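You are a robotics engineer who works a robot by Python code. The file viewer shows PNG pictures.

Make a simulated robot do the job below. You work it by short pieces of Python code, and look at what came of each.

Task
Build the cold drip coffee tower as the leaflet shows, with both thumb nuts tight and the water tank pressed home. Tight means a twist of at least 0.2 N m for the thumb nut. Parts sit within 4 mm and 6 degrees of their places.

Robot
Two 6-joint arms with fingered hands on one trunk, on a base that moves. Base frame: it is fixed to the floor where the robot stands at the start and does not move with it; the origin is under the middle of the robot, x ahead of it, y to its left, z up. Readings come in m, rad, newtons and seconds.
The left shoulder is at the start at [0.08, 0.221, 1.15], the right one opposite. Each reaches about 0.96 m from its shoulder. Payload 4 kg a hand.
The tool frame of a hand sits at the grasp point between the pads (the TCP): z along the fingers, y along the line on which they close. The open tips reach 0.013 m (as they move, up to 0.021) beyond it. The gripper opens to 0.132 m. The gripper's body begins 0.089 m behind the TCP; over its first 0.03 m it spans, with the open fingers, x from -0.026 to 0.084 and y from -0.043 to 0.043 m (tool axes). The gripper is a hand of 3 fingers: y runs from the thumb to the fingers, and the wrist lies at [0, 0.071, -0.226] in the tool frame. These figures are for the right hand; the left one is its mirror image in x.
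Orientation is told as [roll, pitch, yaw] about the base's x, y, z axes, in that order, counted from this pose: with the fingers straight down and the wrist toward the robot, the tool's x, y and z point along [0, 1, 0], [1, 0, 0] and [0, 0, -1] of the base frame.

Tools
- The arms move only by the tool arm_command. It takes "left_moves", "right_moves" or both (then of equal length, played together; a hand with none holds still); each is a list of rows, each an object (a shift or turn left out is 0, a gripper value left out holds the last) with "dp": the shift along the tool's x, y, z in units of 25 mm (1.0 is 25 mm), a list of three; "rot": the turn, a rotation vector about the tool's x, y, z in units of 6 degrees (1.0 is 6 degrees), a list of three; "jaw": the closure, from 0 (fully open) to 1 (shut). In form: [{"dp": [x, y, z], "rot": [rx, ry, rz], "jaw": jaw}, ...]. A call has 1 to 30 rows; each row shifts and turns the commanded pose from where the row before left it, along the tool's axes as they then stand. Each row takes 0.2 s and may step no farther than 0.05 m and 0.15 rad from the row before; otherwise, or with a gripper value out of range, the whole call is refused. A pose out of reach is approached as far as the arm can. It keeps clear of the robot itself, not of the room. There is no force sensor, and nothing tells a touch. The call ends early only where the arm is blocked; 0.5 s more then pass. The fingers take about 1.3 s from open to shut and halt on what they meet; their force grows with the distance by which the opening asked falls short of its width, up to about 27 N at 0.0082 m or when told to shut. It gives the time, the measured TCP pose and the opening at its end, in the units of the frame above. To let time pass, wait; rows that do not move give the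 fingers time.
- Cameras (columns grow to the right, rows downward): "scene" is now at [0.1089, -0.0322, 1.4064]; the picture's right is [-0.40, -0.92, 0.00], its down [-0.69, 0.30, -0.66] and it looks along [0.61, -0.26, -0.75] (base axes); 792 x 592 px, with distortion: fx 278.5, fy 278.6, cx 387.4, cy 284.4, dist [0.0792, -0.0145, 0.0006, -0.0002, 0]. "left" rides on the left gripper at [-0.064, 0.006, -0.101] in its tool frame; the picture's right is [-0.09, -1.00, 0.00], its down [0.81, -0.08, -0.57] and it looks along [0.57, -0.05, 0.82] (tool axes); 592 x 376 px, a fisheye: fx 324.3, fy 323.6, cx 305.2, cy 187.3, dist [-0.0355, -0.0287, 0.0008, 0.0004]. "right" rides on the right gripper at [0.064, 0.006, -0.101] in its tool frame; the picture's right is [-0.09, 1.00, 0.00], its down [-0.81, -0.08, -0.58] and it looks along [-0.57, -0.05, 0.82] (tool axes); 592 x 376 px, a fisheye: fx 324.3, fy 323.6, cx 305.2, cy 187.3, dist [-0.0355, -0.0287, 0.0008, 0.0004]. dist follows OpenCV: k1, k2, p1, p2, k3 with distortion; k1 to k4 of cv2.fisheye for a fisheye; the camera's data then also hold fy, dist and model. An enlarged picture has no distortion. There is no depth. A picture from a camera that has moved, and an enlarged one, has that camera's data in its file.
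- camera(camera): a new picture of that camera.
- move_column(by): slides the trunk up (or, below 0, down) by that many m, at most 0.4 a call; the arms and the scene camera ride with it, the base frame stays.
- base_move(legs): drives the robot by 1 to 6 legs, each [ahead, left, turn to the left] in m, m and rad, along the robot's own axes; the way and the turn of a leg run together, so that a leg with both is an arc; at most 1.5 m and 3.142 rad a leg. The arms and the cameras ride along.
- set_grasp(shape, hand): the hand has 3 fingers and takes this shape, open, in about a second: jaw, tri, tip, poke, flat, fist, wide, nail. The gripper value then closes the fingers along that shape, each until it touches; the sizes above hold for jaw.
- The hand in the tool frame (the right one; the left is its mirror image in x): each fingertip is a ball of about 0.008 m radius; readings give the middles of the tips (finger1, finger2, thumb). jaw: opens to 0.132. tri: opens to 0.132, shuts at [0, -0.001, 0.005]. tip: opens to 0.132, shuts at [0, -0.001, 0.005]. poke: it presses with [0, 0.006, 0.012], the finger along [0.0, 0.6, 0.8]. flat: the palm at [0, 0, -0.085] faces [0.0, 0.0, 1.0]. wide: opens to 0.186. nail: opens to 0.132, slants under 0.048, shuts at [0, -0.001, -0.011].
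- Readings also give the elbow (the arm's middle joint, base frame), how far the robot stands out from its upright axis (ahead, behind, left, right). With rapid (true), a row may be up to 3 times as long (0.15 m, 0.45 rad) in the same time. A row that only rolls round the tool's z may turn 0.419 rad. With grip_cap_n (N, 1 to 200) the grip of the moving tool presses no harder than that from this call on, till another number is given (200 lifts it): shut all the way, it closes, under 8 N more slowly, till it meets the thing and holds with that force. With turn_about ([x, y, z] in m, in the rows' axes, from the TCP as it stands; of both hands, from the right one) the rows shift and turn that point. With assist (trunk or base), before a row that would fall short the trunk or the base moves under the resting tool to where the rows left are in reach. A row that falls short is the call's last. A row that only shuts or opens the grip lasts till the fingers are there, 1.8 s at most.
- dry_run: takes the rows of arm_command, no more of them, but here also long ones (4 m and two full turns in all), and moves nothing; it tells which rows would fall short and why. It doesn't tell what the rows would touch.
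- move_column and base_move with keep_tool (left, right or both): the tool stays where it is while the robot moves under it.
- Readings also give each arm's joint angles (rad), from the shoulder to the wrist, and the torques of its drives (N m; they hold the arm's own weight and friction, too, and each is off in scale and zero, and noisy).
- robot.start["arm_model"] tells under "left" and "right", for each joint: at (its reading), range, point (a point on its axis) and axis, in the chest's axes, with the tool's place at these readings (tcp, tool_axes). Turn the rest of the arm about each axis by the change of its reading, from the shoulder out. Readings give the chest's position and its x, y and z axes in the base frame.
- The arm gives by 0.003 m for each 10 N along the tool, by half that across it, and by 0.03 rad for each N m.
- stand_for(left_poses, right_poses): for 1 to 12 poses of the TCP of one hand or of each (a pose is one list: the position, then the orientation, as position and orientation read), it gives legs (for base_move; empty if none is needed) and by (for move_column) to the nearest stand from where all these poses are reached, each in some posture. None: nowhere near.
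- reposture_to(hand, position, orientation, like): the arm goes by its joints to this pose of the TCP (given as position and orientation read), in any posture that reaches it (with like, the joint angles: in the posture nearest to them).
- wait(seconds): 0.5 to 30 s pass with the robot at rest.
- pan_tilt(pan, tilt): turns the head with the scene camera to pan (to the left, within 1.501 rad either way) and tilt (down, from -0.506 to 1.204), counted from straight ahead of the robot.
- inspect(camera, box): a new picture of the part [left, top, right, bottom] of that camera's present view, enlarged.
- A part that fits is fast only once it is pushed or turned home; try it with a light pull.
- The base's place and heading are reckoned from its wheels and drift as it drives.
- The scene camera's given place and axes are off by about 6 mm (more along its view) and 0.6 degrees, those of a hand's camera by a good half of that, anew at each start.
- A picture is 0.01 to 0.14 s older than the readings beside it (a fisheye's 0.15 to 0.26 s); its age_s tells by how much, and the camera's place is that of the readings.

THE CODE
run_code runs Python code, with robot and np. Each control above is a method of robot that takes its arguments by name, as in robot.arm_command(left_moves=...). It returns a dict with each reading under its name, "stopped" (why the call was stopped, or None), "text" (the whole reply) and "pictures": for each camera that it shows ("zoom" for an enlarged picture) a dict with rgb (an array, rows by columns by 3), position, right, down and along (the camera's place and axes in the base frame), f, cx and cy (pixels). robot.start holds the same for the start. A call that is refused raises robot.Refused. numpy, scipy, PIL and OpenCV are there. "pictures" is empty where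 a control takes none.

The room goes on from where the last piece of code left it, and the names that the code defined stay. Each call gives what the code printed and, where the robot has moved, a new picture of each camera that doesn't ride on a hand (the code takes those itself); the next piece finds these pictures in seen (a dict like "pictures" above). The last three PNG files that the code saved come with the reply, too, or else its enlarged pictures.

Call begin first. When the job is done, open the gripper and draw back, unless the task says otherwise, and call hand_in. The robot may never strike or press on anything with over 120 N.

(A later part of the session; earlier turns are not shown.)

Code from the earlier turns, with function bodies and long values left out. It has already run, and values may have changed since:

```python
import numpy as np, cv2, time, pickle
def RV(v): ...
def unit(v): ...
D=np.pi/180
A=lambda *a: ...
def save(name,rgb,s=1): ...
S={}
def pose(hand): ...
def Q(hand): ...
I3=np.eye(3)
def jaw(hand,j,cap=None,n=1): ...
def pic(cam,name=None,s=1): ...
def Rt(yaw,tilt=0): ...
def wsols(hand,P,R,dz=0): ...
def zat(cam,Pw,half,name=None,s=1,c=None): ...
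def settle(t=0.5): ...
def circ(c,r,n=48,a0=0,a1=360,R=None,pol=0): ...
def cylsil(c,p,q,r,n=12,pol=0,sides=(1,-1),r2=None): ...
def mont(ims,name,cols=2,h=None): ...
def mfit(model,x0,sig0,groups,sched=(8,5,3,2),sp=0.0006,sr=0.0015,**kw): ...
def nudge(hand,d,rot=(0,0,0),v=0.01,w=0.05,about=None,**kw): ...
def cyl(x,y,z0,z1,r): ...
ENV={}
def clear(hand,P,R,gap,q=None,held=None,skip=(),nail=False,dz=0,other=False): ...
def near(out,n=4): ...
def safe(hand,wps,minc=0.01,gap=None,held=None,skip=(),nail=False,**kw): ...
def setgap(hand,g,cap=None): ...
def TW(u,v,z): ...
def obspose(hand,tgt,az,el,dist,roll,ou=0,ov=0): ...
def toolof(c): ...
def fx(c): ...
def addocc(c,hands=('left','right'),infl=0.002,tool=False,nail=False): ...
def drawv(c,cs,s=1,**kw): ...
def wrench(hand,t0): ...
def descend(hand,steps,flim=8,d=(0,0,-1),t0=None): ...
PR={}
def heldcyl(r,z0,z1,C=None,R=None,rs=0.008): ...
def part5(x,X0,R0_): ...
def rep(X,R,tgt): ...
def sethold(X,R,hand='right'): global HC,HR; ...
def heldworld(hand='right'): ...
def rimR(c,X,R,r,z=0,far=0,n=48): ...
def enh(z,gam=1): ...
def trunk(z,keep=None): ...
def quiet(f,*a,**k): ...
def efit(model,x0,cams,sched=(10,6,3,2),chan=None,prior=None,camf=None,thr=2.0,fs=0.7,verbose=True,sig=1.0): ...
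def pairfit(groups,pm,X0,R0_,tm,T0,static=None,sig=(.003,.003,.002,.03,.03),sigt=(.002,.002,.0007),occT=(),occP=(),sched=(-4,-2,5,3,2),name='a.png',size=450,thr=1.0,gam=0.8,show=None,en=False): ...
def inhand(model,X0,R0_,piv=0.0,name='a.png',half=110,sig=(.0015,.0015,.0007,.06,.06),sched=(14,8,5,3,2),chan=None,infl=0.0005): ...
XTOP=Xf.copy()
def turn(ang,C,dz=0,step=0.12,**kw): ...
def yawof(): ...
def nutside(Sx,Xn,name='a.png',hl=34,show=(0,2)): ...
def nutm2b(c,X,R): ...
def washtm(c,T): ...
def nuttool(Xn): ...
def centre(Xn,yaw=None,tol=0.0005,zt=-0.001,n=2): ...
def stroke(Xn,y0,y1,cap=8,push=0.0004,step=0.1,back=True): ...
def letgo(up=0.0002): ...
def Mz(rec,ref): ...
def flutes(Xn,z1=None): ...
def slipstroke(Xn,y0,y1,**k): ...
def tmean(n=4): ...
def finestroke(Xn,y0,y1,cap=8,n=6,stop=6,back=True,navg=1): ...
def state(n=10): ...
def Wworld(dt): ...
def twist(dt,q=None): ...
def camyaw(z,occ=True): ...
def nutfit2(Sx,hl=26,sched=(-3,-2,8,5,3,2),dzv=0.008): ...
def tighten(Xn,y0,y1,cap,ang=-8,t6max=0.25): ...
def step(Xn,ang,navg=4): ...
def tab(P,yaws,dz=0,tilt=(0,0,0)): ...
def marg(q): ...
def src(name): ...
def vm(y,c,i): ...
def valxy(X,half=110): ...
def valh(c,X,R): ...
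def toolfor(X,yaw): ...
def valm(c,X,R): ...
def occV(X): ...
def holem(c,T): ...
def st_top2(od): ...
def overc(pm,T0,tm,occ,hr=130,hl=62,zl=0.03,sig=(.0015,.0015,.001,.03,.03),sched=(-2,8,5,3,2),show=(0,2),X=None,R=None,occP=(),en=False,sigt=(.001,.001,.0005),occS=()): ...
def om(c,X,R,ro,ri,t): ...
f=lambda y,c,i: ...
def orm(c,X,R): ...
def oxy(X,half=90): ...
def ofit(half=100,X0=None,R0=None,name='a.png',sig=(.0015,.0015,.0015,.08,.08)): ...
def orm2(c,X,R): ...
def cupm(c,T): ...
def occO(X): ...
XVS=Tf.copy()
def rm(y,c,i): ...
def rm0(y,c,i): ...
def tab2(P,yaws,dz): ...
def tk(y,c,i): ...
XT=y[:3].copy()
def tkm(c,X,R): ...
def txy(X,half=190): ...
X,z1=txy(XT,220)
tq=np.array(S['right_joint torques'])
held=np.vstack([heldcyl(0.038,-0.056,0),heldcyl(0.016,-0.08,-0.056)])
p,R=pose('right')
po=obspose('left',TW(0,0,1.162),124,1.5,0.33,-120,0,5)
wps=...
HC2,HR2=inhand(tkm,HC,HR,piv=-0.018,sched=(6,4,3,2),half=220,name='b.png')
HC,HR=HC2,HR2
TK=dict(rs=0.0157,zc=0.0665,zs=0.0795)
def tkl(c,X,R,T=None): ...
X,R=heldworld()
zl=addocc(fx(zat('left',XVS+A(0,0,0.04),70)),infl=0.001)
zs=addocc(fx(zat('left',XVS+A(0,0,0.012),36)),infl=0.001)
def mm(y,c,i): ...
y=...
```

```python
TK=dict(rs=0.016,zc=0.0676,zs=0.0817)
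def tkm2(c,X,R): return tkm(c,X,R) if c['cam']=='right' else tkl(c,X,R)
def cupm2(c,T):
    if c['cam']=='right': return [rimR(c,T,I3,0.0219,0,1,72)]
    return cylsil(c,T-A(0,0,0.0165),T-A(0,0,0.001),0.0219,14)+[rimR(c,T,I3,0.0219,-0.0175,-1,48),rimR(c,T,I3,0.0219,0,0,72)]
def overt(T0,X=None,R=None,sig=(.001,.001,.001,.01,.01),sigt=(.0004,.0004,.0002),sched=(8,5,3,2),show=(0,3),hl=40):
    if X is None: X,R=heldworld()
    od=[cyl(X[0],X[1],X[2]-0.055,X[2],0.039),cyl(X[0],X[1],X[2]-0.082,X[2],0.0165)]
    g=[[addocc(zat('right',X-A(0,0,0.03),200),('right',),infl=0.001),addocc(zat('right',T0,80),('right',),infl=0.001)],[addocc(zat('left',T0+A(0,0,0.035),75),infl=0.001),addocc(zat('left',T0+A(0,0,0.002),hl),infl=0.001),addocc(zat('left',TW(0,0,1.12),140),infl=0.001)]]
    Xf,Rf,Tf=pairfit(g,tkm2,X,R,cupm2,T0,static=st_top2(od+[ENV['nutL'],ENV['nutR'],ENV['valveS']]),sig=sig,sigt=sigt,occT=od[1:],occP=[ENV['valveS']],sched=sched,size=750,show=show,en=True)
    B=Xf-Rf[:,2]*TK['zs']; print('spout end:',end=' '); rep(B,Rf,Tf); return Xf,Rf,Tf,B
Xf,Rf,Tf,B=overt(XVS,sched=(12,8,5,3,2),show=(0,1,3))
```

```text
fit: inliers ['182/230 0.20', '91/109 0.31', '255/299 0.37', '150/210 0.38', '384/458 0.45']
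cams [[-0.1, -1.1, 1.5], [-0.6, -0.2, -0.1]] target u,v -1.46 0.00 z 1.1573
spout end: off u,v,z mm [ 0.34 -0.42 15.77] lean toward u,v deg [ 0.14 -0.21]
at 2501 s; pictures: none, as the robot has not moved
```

View /workdir/runs/start0/a.png

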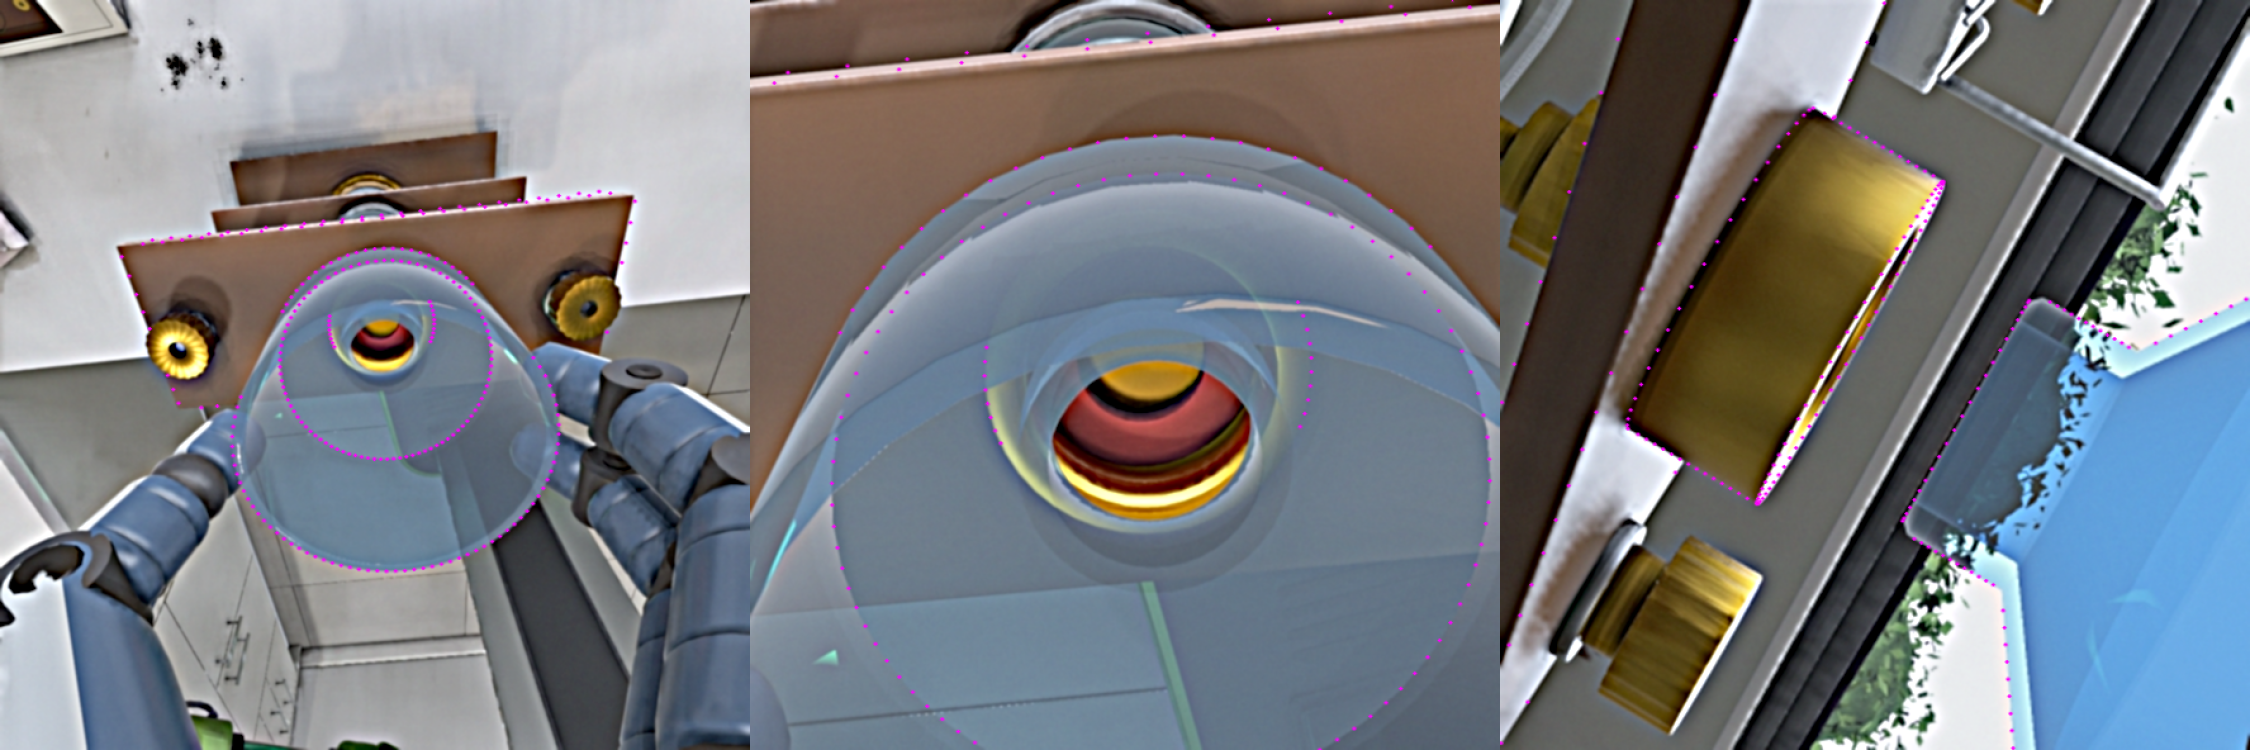

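```python
sethold(Xf,Rf)
nudge('right',Tf+A(0,0,0.003)-B,v=0.003); settle()
for k in range(3):
    Xf,Rf,Tf,B=overt(Tf,show=(1,3)); sethold(Xf,Rf); e=Tf+A(0,0,0.002)-B
    if np.abs(e[:2]).max()<0.0004: break
    nudge('right',e*0.85,v=0.002); settle()
```

```text
fit: inliers ['183/231 0.34', '111/118 0.29', '216/285 0.54', '126/184 0.52', '384/445 0.45']
cams [[0.4, -1.2, 0.5], [-0.2, -0.8, -0.1]] target u,v -1.60 0.27 z 1.1572
spout end: off u,v,z mm [ 0.44 -0.62  0.77] lean toward u,v deg [-0.07 -0.02]
fit: inliers ['180/227 0.25', '106/115 0.24', '201/260 0.48', '133/183 0.41', '338/415 0.48']
cams [[0.3, -0.8, -0.6], [-0.4, -0.6, -0.1]] target u,v -1.74 0.35 z 1.1572
spout end: off u,v,z mm [ 0.3  -0.46  0.73] lean toward u,v deg [-0.05 -0.08]
fit: inliers ['183/232 0.23', '104/121 0.29', '238/301 0.54', '130/201 0.50', '382/451 0.46']
cams [[0.4, -1.3, 0.7], [-0.2, -0.8, -0.1]] target u,v -1.88 0.43 z 1.1572
spout end: off u,v,z mm [-0.6   1.03  3.27] lean toward u,v deg [-0.06 -0.1 ]
at 2506 s; pictures: scene, a.png
```

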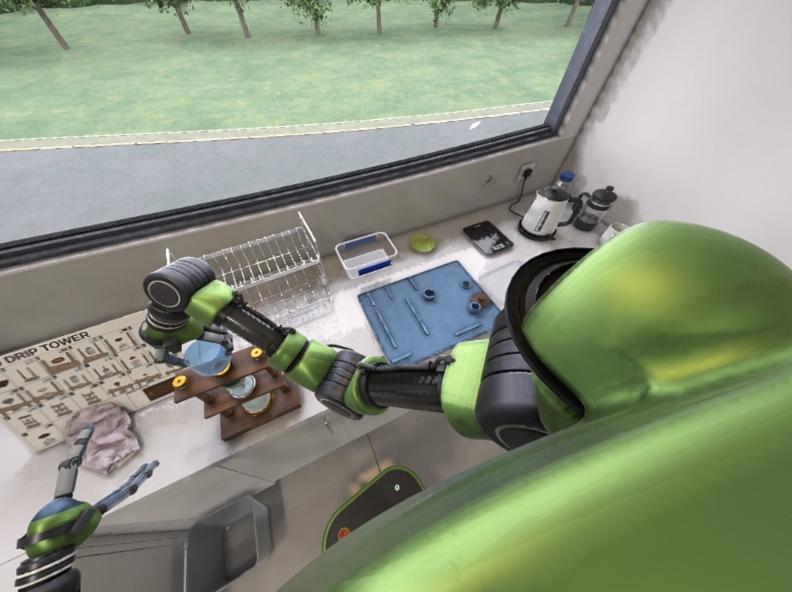

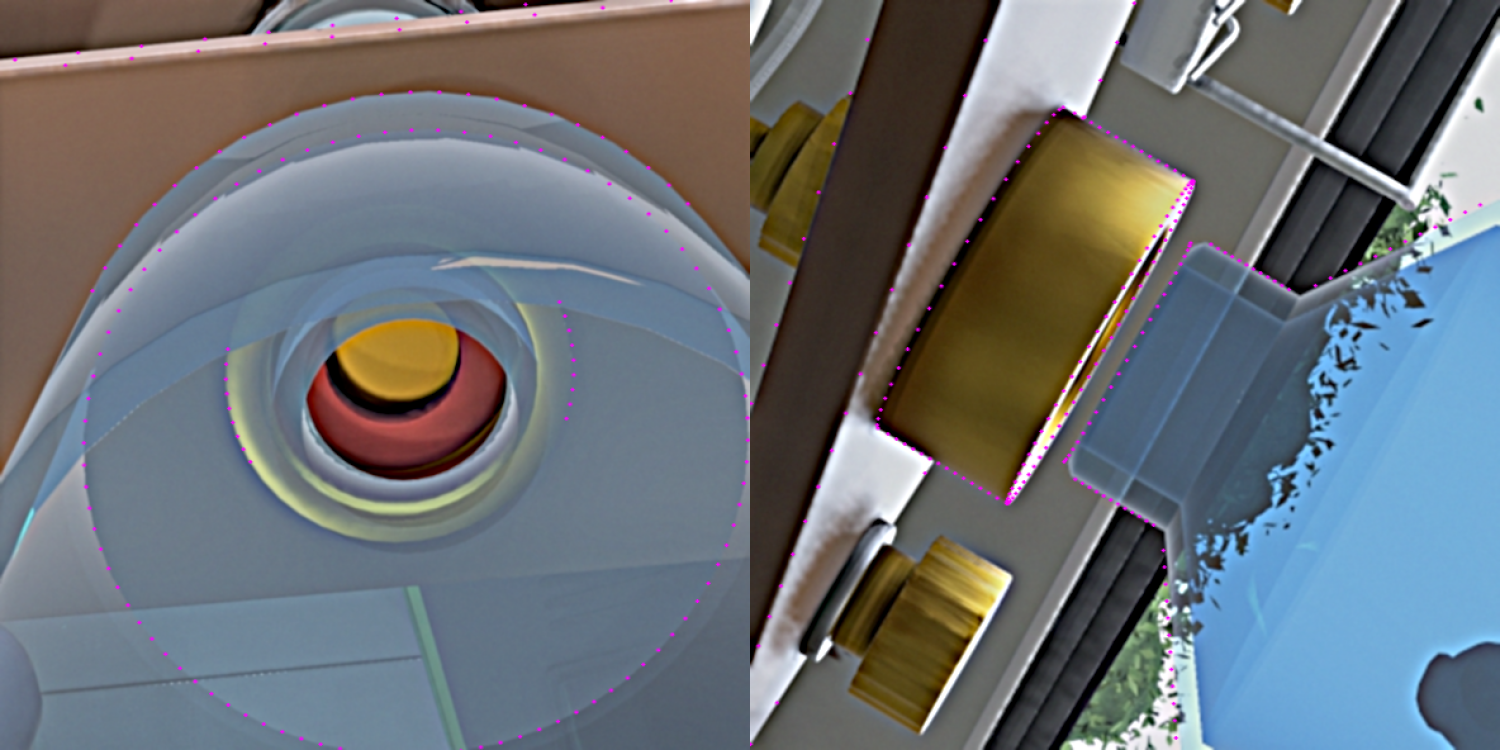

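```python
for k in range(3):
    robot.wait(seconds=0.6); settle()
    Xf,Rf,Tf,B=overt(XVS,show=(1,3)); sethold(Xf,Rf); e=Tf+A(0,0,0.002)-B
    if np.abs(e[:2]).max()<0.0004: break
    nudge('right',e*0.8,v=0.002)
```

```text
fit: inliers ['183/231 0.27', '108/120 0.31', '239/294 0.41', '133/205 0.58', '365/444 0.47']
cams [[0.3, -1.1, 0.5], [-0.4, -0.5, -0.1]] target u,v -1.65 0.25 z 1.1572
spout end: off u,v,z mm [-0.08 -0.52  2.31] lean toward u,v deg [-0.02 -0.14]
fit: inliers ['179/227 0.31', '108/123 0.31', '226/297 0.54', '133/195 0.54', '371/451 0.48']
cams [[-0.2, -0.4, 0.7], [-0.2, -0.8, -0.2]] target u,v -1.59 0.27 z 1.1572
spout end: off u,v,z mm [0.56 0.09 1.96] lean toward u,v deg [-0.07 -0.02]
fit: inliers ['175/223 0.30', '96/108 0.29', '217/279 0.52', '124/188 0.50', '348/443 0.49']
cams [[0.2, -0.3, 0.8], [-0.4, -0.5, -0.1]] target u,v -1.28 -0.06 z 1.1573
spout end: off u,v,z mm [-0.09  0.61  1.84] lean toward u,v deg [-0.05 -0.05]
at 2510 s; pictures: scene, a.png
```

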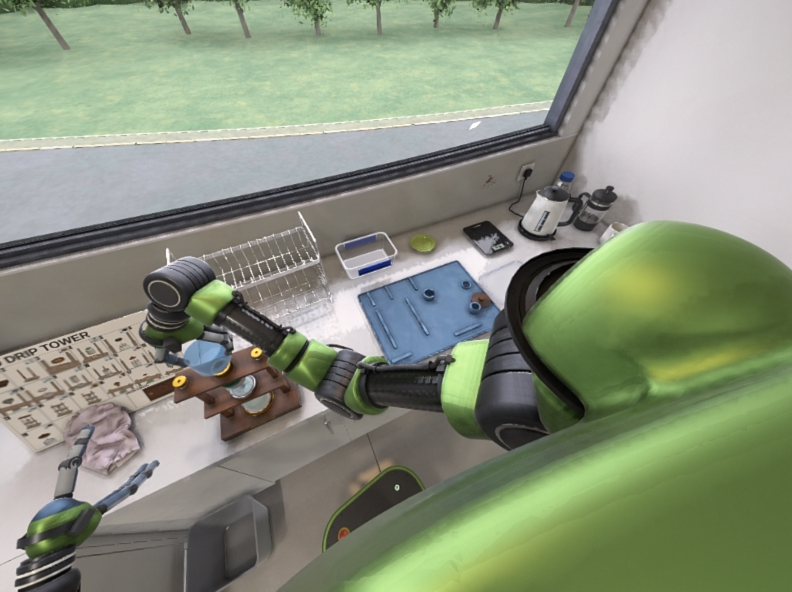

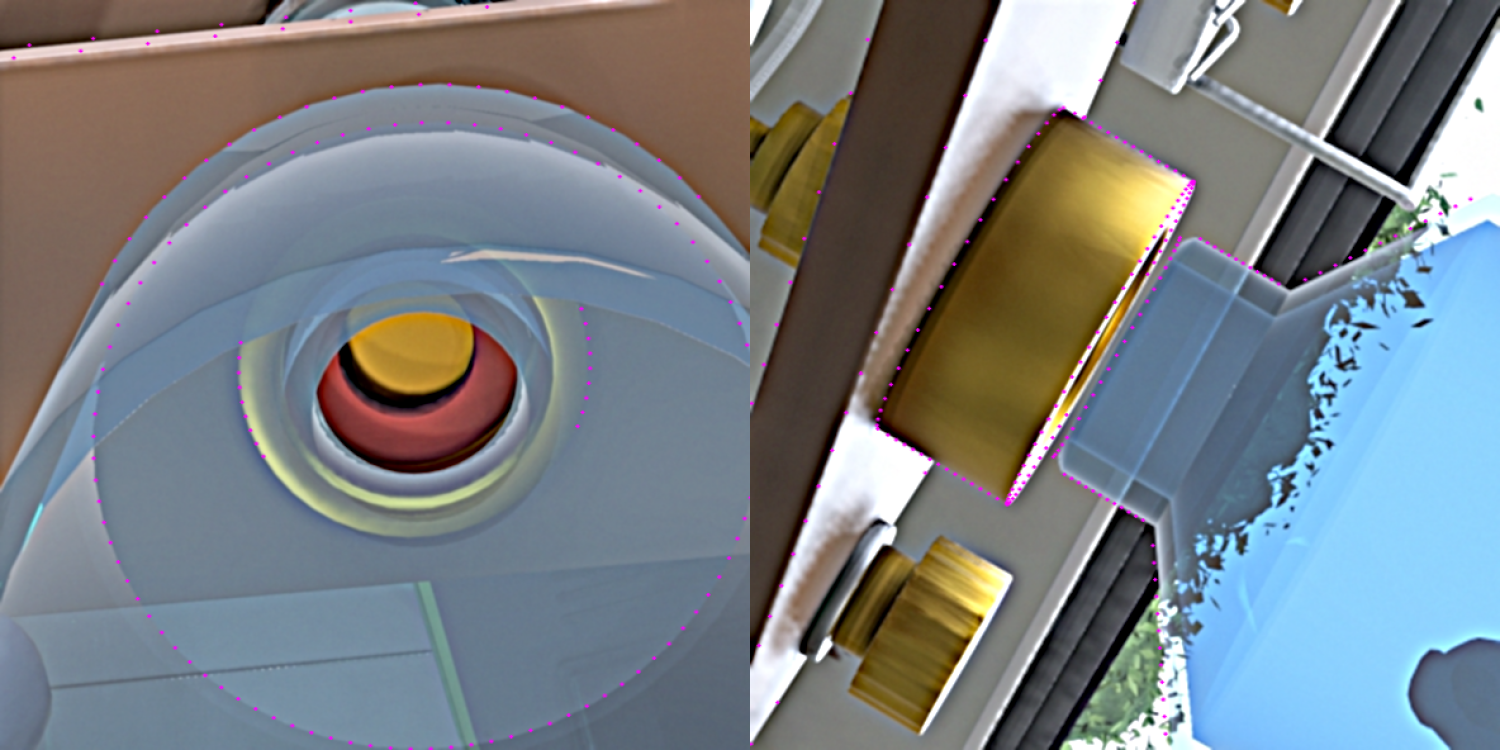

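```python
settle(); TQ0=np.mean([ (settle(),np.array(S['right_joint torques']))[1] for k in range(4)],0)
tot,F=descend('right',[0.002,0.002,0.0015,0.0015,0.001,0.001,0.001,0.001,0.001,0.001,0.001],flim=4,t0=TQ0)
robot.wait(seconds=0.5); Xf,Rf,Tf,B=overt(XVS,show=(1,3))
```

```text
cmd 2.0 moved [ 1.  -1.  -0.9] F [ 0.1  0.1 -0.2] gap 0.0690
cmd 4.0 moved [ 0.8  0.4 -3. ] F [ 0.2 -0.3  0.1] gap 0.0690
cmd 5.5 moved [ 1.   0.2 -5.1] F [0.1 0.2 0.4] gap 0.0690
cmd 7.0 moved [ 0.2 -0.2 -7.3] F [-0.  -0.1 -0. ] gap 0.0690
cmd 8.0 moved [ 0.2 -0.2 -7.3] F [ 0.1 -0.2  0.3] gap 0.0690
cmd 9.0 moved [ 1.4  0.3 -7.1] F [-0.2  0.   0.2] gap 0.0690
cmd 10.0 moved [ 0.3 -0.3 -9.2] F [ 0.3 -0.2  0.1] gap 0.0690
cmd 11.0 moved [  0.7  -0.2 -10.4] F [ 0.5  0.2 -0.2] gap 0.0690
cmd 12.0 moved [  1.2  -1.1 -11.7] F [ 0.3  0.8 -0.2] gap 0.0690
cmd 13.0 moved [  0.3  -0.8 -13.1] F [0.3 0.1 0.9] gap 0.0690
cmd 14.0 moved [  0.9  -0.5 -13.3] F [-0.2 -0.5  2.3] gap 0.0688
fit: inliers ['180/233 0.25', '111/122 0.30', '198/234 0.43', '114/166 0.53', '325/389 0.46']
cams [[0.7, -0.9, 1.8], [-0.4, -0.4, -0.0]] target u,v -1.64 0.22 z 1.1572
spout end: off u,v,z mm [-0.34 -0.02 -9.82] lean toward u,v deg [ 0.07 -0.13]
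at 2524 s; pictures: scene, a.png
```

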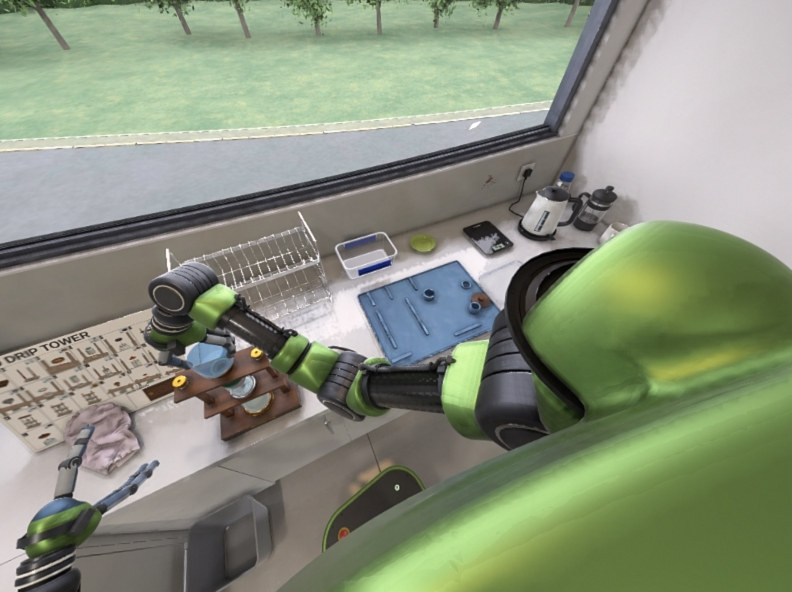

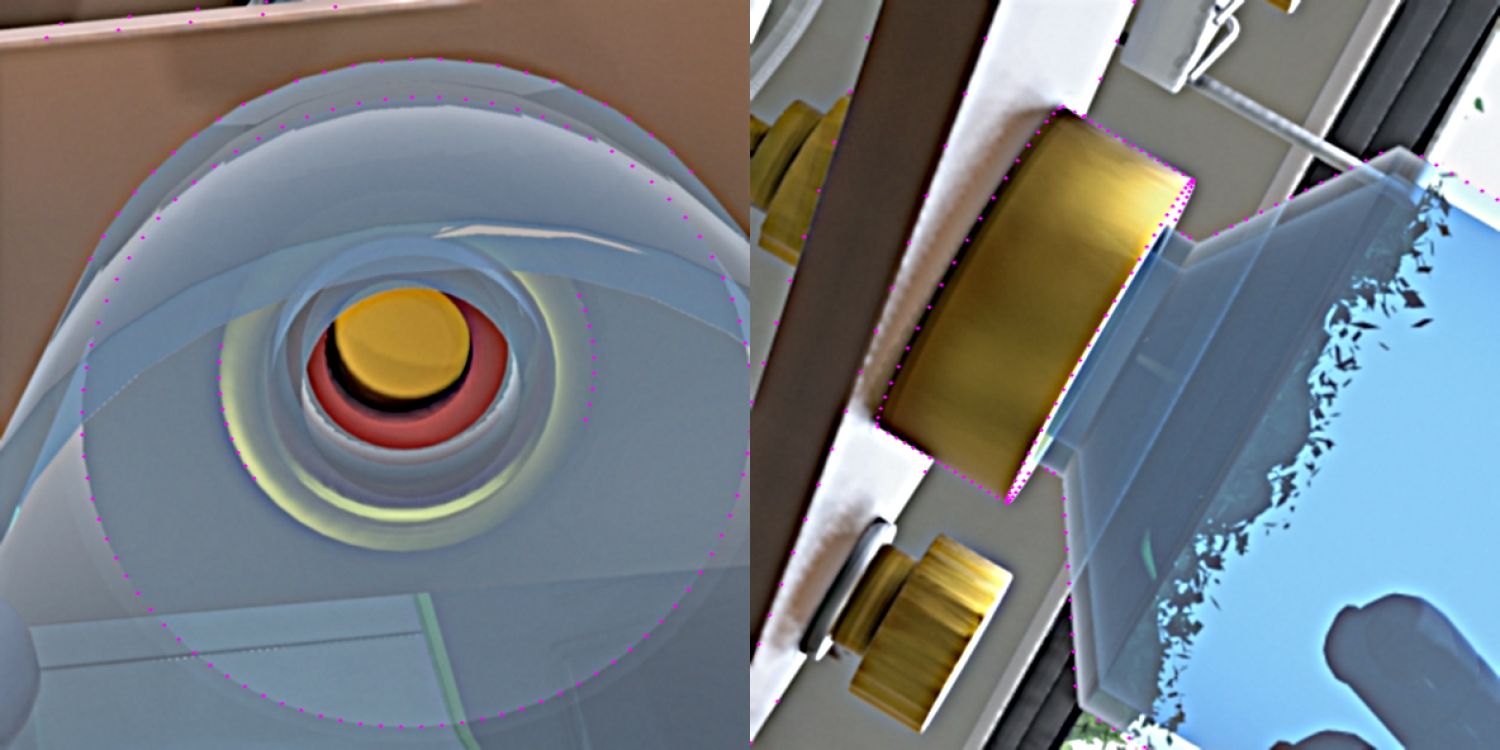

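```python
LAT=unit(np.cross(pic('left')['position']-XVS,[0,0,1])); VIEW=np.cross([0,0,1],LAT)
def depth(X0,name=None):
    z1=addocc(fx(zat('left',XVS+A(0,0,0.02),62)),infl=0.0015)
    def mm(y,c,i):
        R=RV(VIEW*y[2]); B=X0-A(0,0,TK['zs'])+LAT*y[0]+A(0,0,y[1]); X=B+R[:,2]*TK['zs']; T=XVS+LAT*y[3]+A(0,0,y[4]); a=R[:,2]
        return cylsil(c,X-a*0.051,X-a*0.028,0.0379,20)+cylsil(c,X-a*(TK['zc']-0.001),X-a*0.054,TK['rs']+0.0016,20,r2=0.0363)+cupm2(c,T)
    y=quiet(efit,mm,np.zeros(5),[z1],(12,8,5,3,2),prior=(.002,.003,.03,.001,.001),thr=1.0)
    if name: save(name,drawv(enh(z1),mm(y,z1,0),1.3))
    return (X0[2]-TK['zs']+y[1]-XVS[2]-y[4])*1000,(y[0]-y[3])*1000,y[2]/D,y[3]*1000,y[4]*1000
XK=A(XVS[0],XVS[1],Xf[2]); print(np.round(depth(XK),2))
jaw('right',1.0,20); settle(); print(S['right_finger_gap'],wrench('right',TQ0).round(1),np.round(depth(XK),2))
for k in range(6):
    nudge('right',[0,0,-0.001],v=0.002); robot.wait(seconds=0.5); settle(); F=wrench('right',TQ0); dd=depth(XK,'a.png')
    print(k+1,'F',F.round(1),'gap',S['right_finger_gap'],'tcp z',pose('right')[0][2],'depth,lat,lean,cup lat,cup z',np.round(dd,2))
    if F[2]>14 or np.hypot(*F[:2])>4: break
```

```text
[-9.7  -0.32 -0.02  0.39 -0.3 ]
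0.067 [ 0.2 -0.6  2. ] [-9.69 -0.35 -0.01  0.36 -0.28]
1 F [-0.3 -0.3  5. ] gap 0.0669 tcp z 1.2149 depth,lat,lean,cup lat,cup z [-9.5  -0.07 -0.1   0.4  -0.26]
2 F [-0.8 -0.1  6.3] gap 0.0668 tcp z 1.2147 depth,lat,lean,cup lat,cup z [-9.52 -0.21  0.06  0.6  -0.25]
3 F [-0.9 -0.7  8.1] gap 0.0668 tcp z 1.2146 depth,lat,lean,cup lat,cup z [-9.51 -0.26  0.15  0.77 -0.22]
4 F [-1.2 -0.8 10.3] gap 0.0665 tcp z 1.2144 depth,lat,lean,cup lat,cup z [-9.51 -0.16  0.05  0.62 -0.32]
5 F [-1.1 -1.6 11.8] gap 0.0664 tcp z 1.2152 depth,lat,lean,cup lat,cup z [-9.51 -0.22  0.13  0.36 -0.44]
6 F [-1.7 -1.3 14. ] gap 0.0664 tcp z 1.215 depth,lat,lean,cup lat,cup z [-9.51 -0.31  0.22  1.05 -0.61]
at 2534 s; pictures: scene, a.png
```

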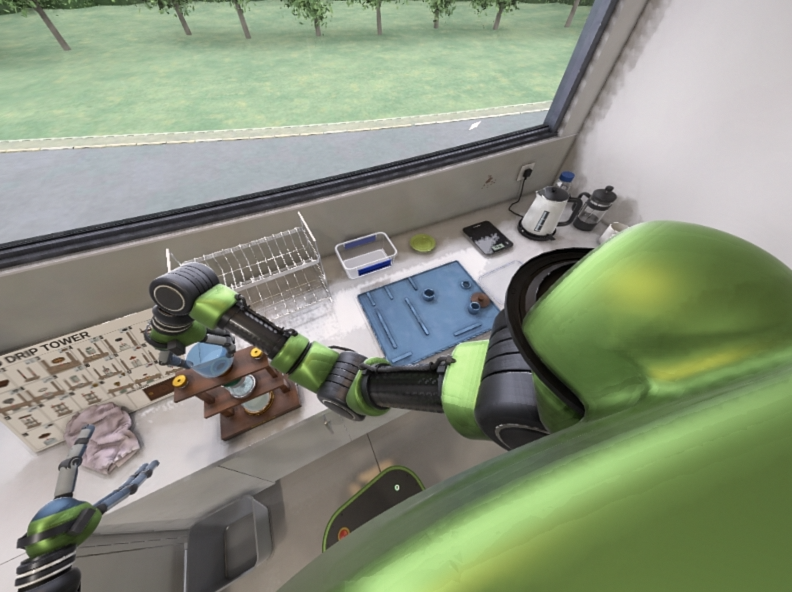

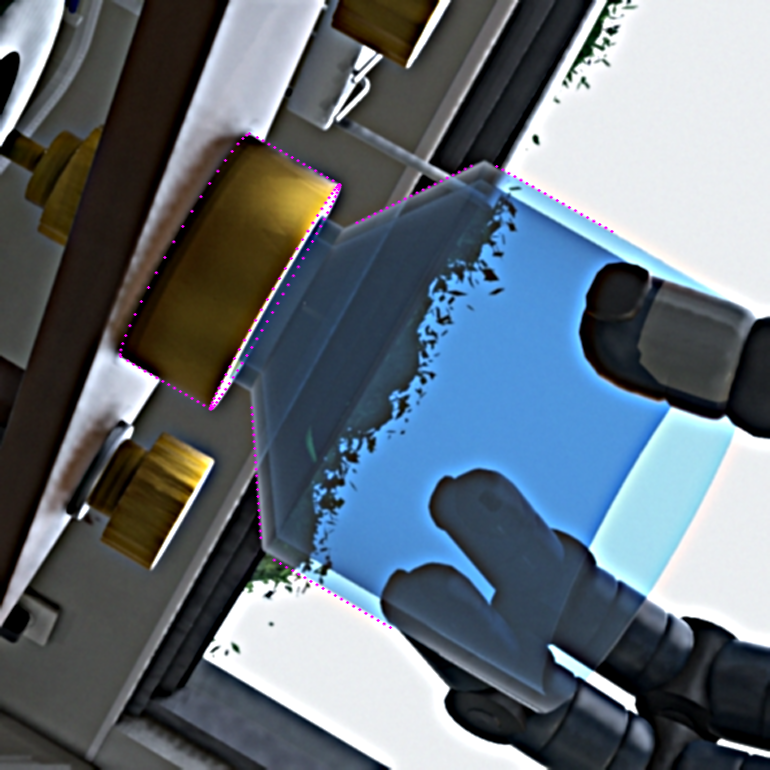

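```python
nudge('right',[0,0,0.004],v=0.002); robot.wait(seconds=0.5); settle(); print('F',wrench('right',TQ0).round(1),np.round(depth(XK),2))
for k in range(6):
    nudge('right',[0,0,0.001],v=0.002); robot.wait(seconds=0.5); settle(); F=wrench('right',TQ0); dd=depth(XK,'a.png')
    print(k+1,'F',F.round(1),'gap',S['right_finger_gap'],'tcp z',pose('right')[0][2],'depth,lat,lean,cup lat,cup z',np.round(dd,2))
    if F[2]<-3.5 or dd[0]>-8.7 or dd[4]>0.5: break
```

```text
F [-0.5 -0.3  6.2] [-9.49 -0.15 -0.02  0.47 -0.72]
1 F [-0.4 -0.6  5.1] gap 0.0664 tcp z 1.214 depth,lat,lean,cup lat,cup z [-9.49 -0.24  0.06  0.48 -0.75]
2 F [-0.1 -0.4  3.6] gap 0.0665 tcp z 1.2142 depth,lat,lean,cup lat,cup z [-9.5  -0.13 -0.1  -0.04 -0.69]
3 F [0.  0.5 0.5] gap 0.0665 tcp z 1.2144 depth,lat,lean,cup lat,cup z [-9.47 -0.51  0.16 -0.1   0.15]
4 F [ 0.4 -0.  -0.6] gap 0.0665 tcp z 1.2152 depth,lat,lean,cup lat,cup z [-9.51 -0.39  0.16 -0.36  0.96]
at 2542 s; pictures: scene, a.png
```

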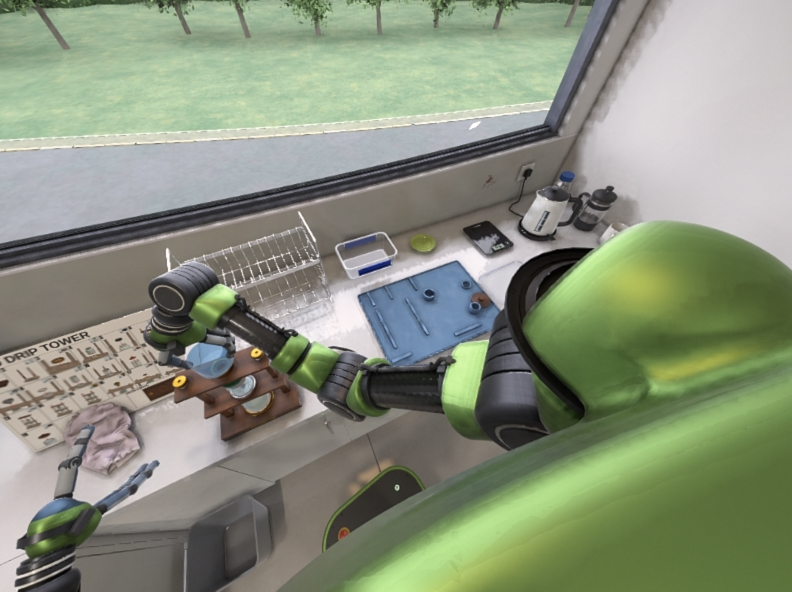

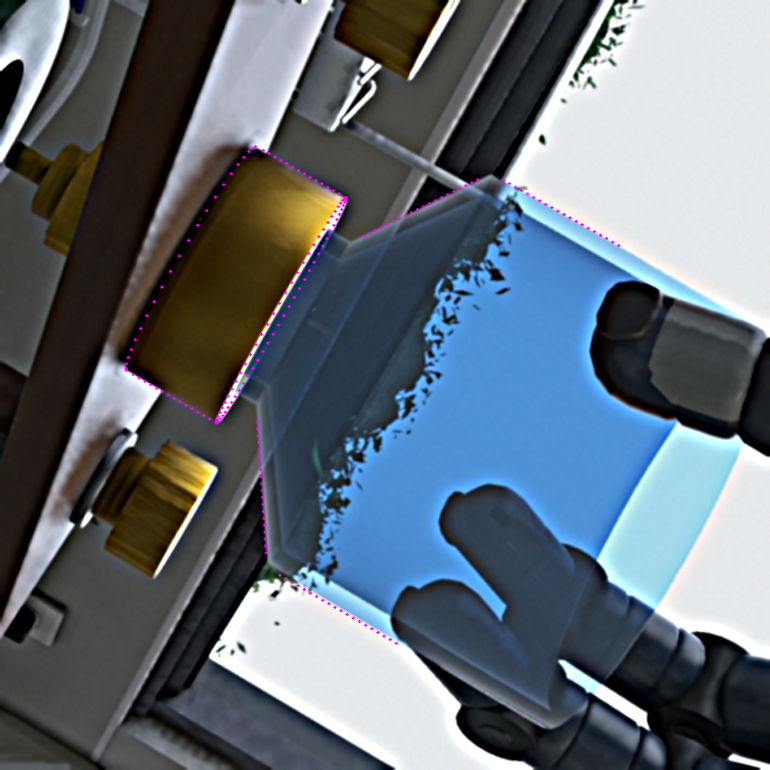

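```python
def rel():
    Xf,Rf,Tf,B=quiet(overt,XVS+A(0,0,0.0005),show=(1,3),sigt=(.0006,.0006,.002),sig=(.001,.001,.002,.01,.01),sched=(12,8,5,3,2))
    print('cup top over shelf %.2f  spout in cup %.2f  F %s'%((Tf[2]-XTOP[2])*1000,(B[2]-Tf[2])*1000,wrench('right',TQ0).round(1))); return Xf,Rf,Tf
Xf,Rf,Tf=rel()
nudge('right',[0,0,0.0012],v=0.002); robot.wait(seconds=0.5); settle(); Xf,Rf,Tf=rel()
```

```text
cup top over shelf 18.53  spout in cup -9.60  F [ 0.4 -0.  -0.6]
cup top over shelf 20.05  spout in cup -9.60  F [ 0.1  0.1 -0.7]
at 2543 s; pictures: scene, a.png
```

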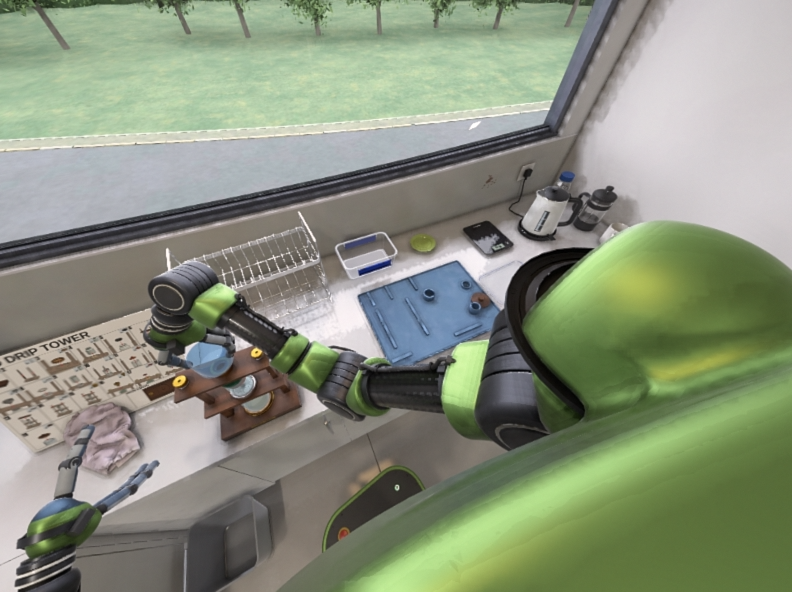

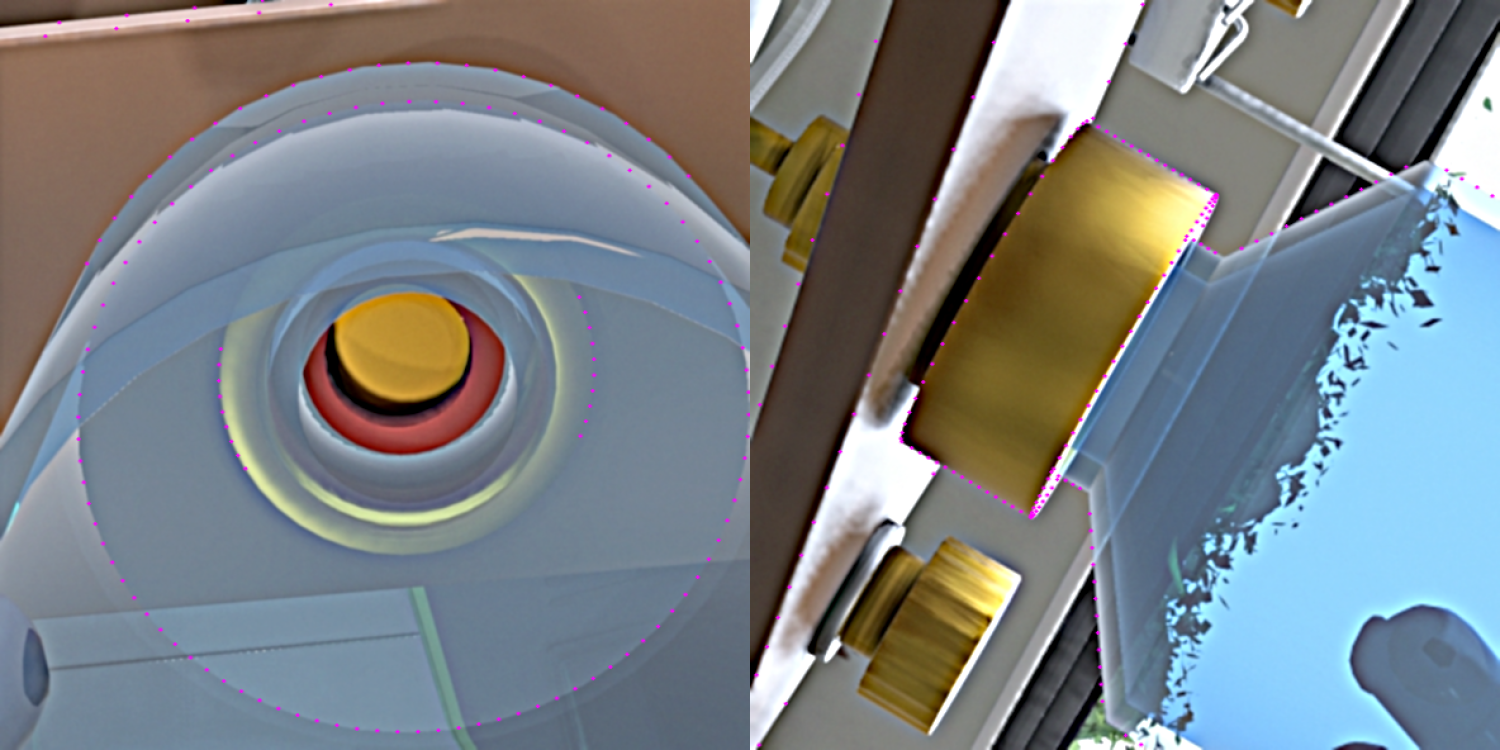

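```python
tot,F=descend('right',[0.001,0.001,0.001,0.002,0.002,0.002,0.002,0.002],flim=17,t0=TQ0)
robot.wait(seconds=0.5); Xf,Rf,Tf=rel()
for k in range(8):
    F=wrench('right',TQ0)
    if F[2]<2.5: break
    nudge('right',[0,0,min(0.004,max(0.0008,(F[2]-1.5)/2200))],v=0.002); robot.wait(seconds=0.5); settle()
print(wrench('right',TQ0).round(1))
setgap('right',0.095); settle(); robot.wait(seconds=0.5)
Xf,Rf,Tf,B=overt(XVS,show=(2,3),X=Xf,R=Rf,sigt=(.0006,.0006,.002)); print(Xf,(Tf[2]-XTOP[2])*1000)
```

```text
cmd 1.0 moved [ 0.3 -0.2 -0.3] F [ 0.3  0.8 -1. ] gap 0.0665
cmd 2.0 moved [-0.6 -1.  -0.8] F [ 0.4  0.3 -1.1] gap 0.0665
cmd 3.0 moved [-0.3 -1.2 -1.2] F [ 0.3  0.5 -0.6] gap 0.0665
cmd 5.0 moved [ 0.4 -1.  -2.2] F [-0.1  0.4  4.4] gap 0.0665
cmd 7.0 moved [-0.3 -0.9 -2.5] F [-0.9 -1.1  8.6] gap 0.0665
cmd 9.0 moved [ 0.1 -0.7 -2.6] F [-0.7 -0.5  9.1] gap 0.0664
cmd 11.0 moved [ 0.1 -1.2 -3.9] F [-2.  -1.6 14.2] gap 0.0664
cmd 13.0 moved [ 0.2 -1.5 -4.2] F [-1.5 -0.6 16.5] gap 0.0664
cup top over shelf 17.66  spout in cup -9.64  F [-1.5 -0.6 16.5]
[0.1 1.4 0.3]
fit: inliers ['191/233 0.25', '105/115 0.29', '195/233 0.43', '110/168 0.54', '342/393 0.41']
cams [[-0.1, -0.7, 1.1], [-0.9, 0.0, -0.1]] target u,v -2.23 0.07 z 1.1572
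spout end: off u,v,z mm [ 0.09 -0.13 -9.62] lean toward u,v deg [ 0.17 -0.14]
[0.5625 0.1417 1.2293] 17.761686896379913
at 2560 s; pictures: scene, a.png
```

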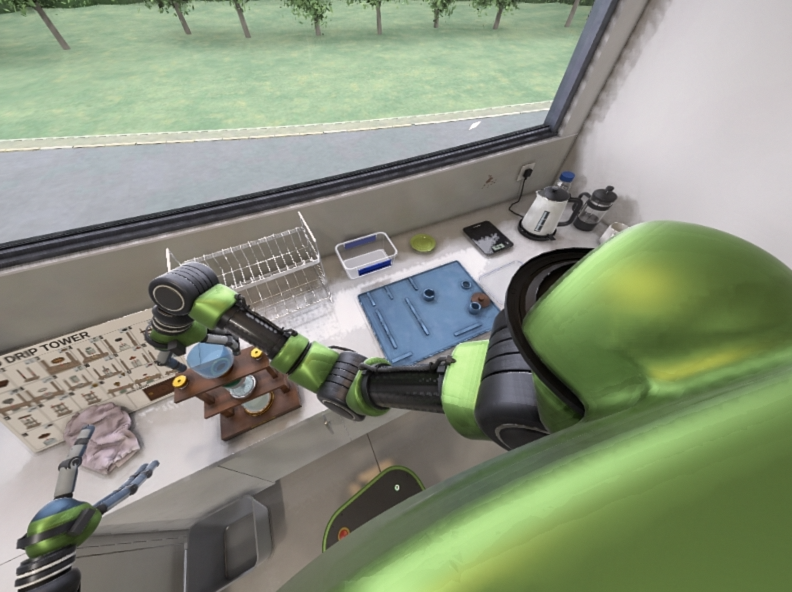

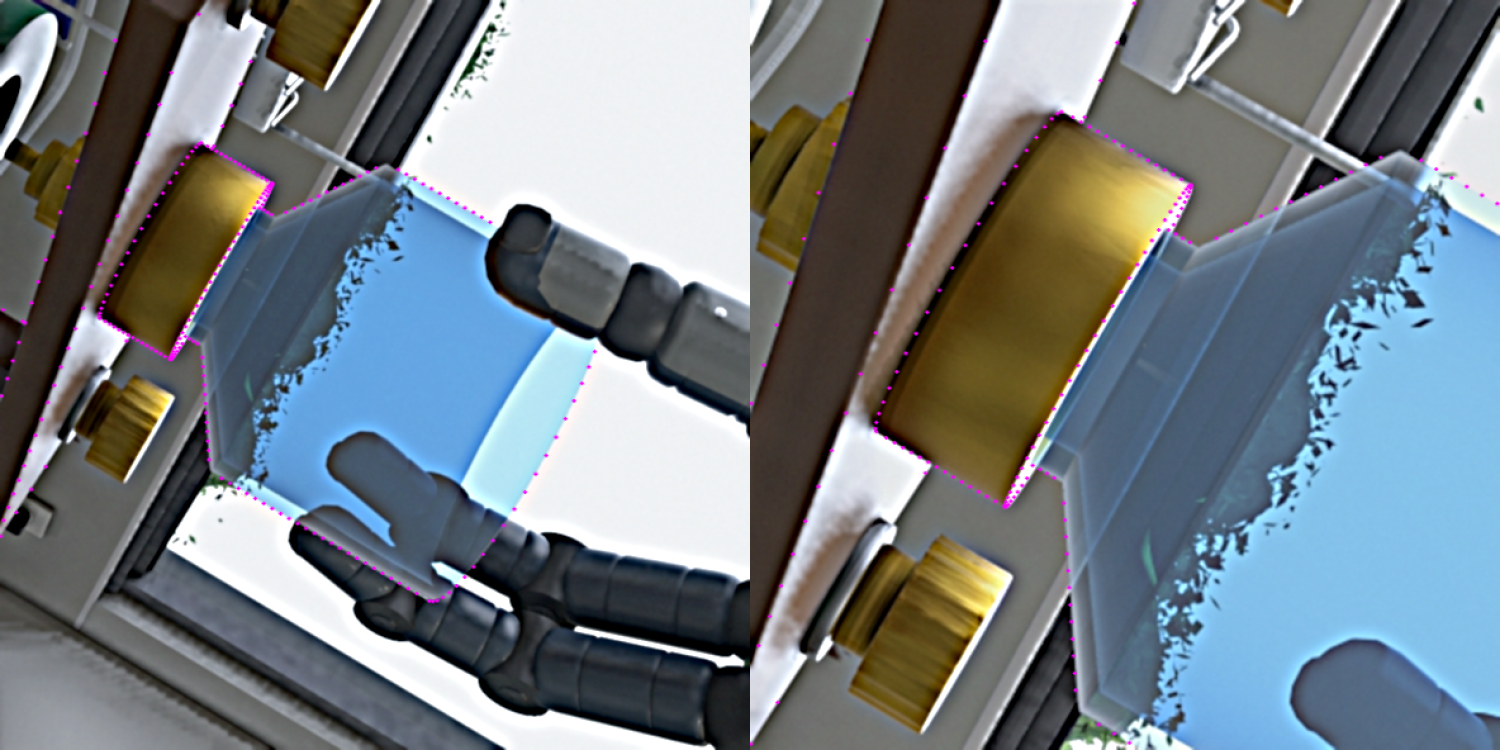

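```python
XTK=Xf.copy(); ENV['tankS']=cyl(XTK[0],XTK[1],1.17,XTK[2],0.038)
p,R=pose('right'); setgap('right',0.105); nudge('right',[0,0,0.05],v=0.008); settle(); print(pose('right')[0],Q('right').round(2))
XLD=A(*PR['tlid'][:3])
for dz in (-0.1,-0.13,-0.16,-0.19):
    print('dz',dz); tab2(A(XLD[0],XLD[1],0.881),[-160,180,170,160,150],dz)
for yw in (-160,180,168,155): print(yw,near(clear('right',A(XLD[0],XLD[1],0.882),Rt(yw),0.034,skip=('tlid','tlidK'),dz=-0.16)))
```

```text
[0.5624 0.143  1.2628] [-0.56  0.67  0.    1.58  0.48 -1.73  2.52]
dz -0.1
-160:x   180:x   170:-0.45(e0.48)   160:-0.57(e0.61)   150:-0.59(e0.68)
dz -0.13
-160:x   180:-0.56(e0.59)   170:-0.67(e0.71)   160:-0.75(e0.79)   150:-0.52(e0.84)
dz -0.16
-160:-0.43(e0.47)   180:-0.72(e0.76)   170:-0.81(e0.85)   160:-0.69(e0.91)   150:-0.47(e0.96)
dz -0.19
-160:-0.58(e0.67)   180:-0.72(e0.88)   170:-0.80(e0.95)   160:-0.64(e1.01)   150:-0.43(e1.06)
-160 tray 15.5(f1d0), rimR 17.6(f1d0), counter 18.0(f1d0), vstand 28.2(f2d0)
180 tray 15.5(f1d0), counter 18.0(f1d0), vstand 18.8(f2d0), rimR 23.4(f1d0)
168 vstand 12.1(f2d), tray 15.5(f1d0), counter 18.0(f1d0), rimR 27.9(f1d0)
155 vstand 4.4(f2m0), tray 15.5(f1d0), counter 18.0(f1d0), rimR 31.8(thd0)
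at 2563 s; pictures: scene
```

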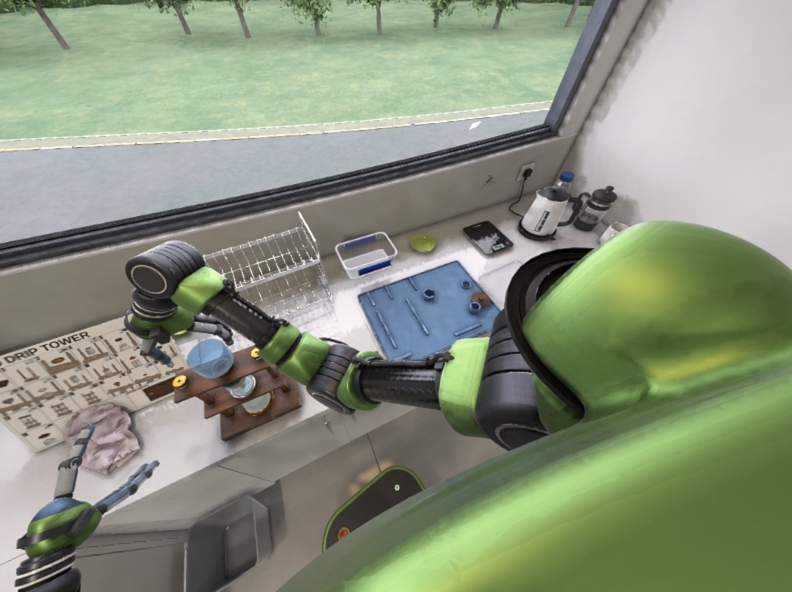

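```python
pl,Rl=pose('left'); so=wsols('left',pl,Rl,-0.16); print([q.round(2) for q in so])
p,R=pose('right')
safe('right',[(p+A(0.01,-0.03,0.005),R),(A(0.59,-0.05,1.265),Rt(-108)),(A(0.60,-0.3,1.24),Rt(-140)),(A(0.54,-0.56,1.15),Rt(-178))],minc=0.01); settle()
setgap('right',0.036)
trunk(1.42,'left'); settle(); print(S['chest position'],pose('right')[0],pose('left')[0],Q('right').round(2),Q('left').round(2))
Rg=Rt(-178)@RV([-0.03,0,0]); Pg=A(XLD[0],XLD[1],0.882)
safe('right',[(Pg+A(0,0.02,0.1),Rg),(Pg+A(0,0,0.05),Rg)],minc=0.01); settle(); print(Q('right').round(2))
LZ=[addocc(fx(zat('right',XLD,120)),('right',))]
p,R=pose('right')
for d in (A(0,0.05,-0.005),A(0.0,-0.03,-0.015)):
    safe('right',[(p+d,R)],minc=0.008,v=0.02); settle()
    LZ.append(addocc(fx(zat('right',XLD,140)),('right',)))
def lm(y,c,i):
    X=y[:3]; K=X+A(0,0,y[4]); return [rimR(c,X,I3,y[3],0,1,90) if i!=1 else circ(X,y[3],90),circ(K,y[5],36)]+([rimR(c,X,I3,y[3],-y[6],-1,90),rimR(c,X,I3,y[5],0,-1,36)] if i!=1 else [])
y,cf,dv=mfit(lm,np.r_[XLD,0.0386,0.016,0.01,0.004],[.003,.003,.002,.001,.004,.002,.002],[[c] for c in LZ],(20,14,8,6,4,3,2),sp=0.0005,sr=0.001,thr=0.7); print(y,(dv[:,:3]*1000).round(1))
mont([drawv(enh(c),lm(y,c,i),col=(0,255,0)) for i,c in enumerate(cf)],'a.png',3,640)
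```

```text
[array([ 0.84, -0.17,  0.  ,  2.25, -1.47,  1.06, -0.85]), array([ 0.84, -0.17,  0.  ,  2.25,  1.67, -1.06,  2.29])]
path err 0.0000 margin 0.12 jump 0.04 minq1 0.40 q [ 0.73  0.44  0.    1.61  0.46 -1.5   2.48] | tankS 23.0(thd0), nutR 93.2(f2d0), nutL 94.1(thd0), valveS 96.0(thd0)
[0.00401, -0.0021, 1.4216] [ 0.5406 -0.5578  0.9925] [0.4891 0.3423 1.1618] [ 0.73  0.43  0.    1.62  0.46 -1.51  2.49] [ 0.85 -0.18  0.    2.25  1.68 -1.07  2.28]
path err 0.0000 margin 0.49 jump 0.09 minq1 0.45 q [ 1.06  0.74  0.    0.92  0.6  -1.35  2.01] | tlidK 38.6(thd0), vstand 39.3(f2d0), tlid 53.2(thd0), tstand 58.9(thd0)
[ 1.06  0.73  0.    0.94  0.6  -1.36  2.01]
path err 0.0000 margin 0.60 jump 0.08 minq1 0.58 q [ 1.02  0.58  0.    1.17  0.57 -1.41  2.1 ] | vstand 24.0(f2d0), tlidK 37.5(f1d0), tlid 48.8(f1d0), tray 58.6(thd0)
path err 0.0000 margin 0.57 jump 0.16 minq1 0.63 q [ 1.08  0.88  0.    0.61  0.63 -1.22  1.89] | vstand 22.6(f2d0), tlidK 27.3(thd0), tlid 37.1(thd0), rimR 41.5(f1d0)
fit: inliers ['116/123 0.19', '111/115 0.18', '99/102 0.23']
[ 0.4547 -0.7637  0.8634  0.0385  0.0161  0.0098  0.0046] [[ 0.7  0.4  0.2]
 [-0.  -0.4 -0. ]
 [-0.6 -0.  -0. ]]
at 2584 s; pictures: scene, a.png
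```

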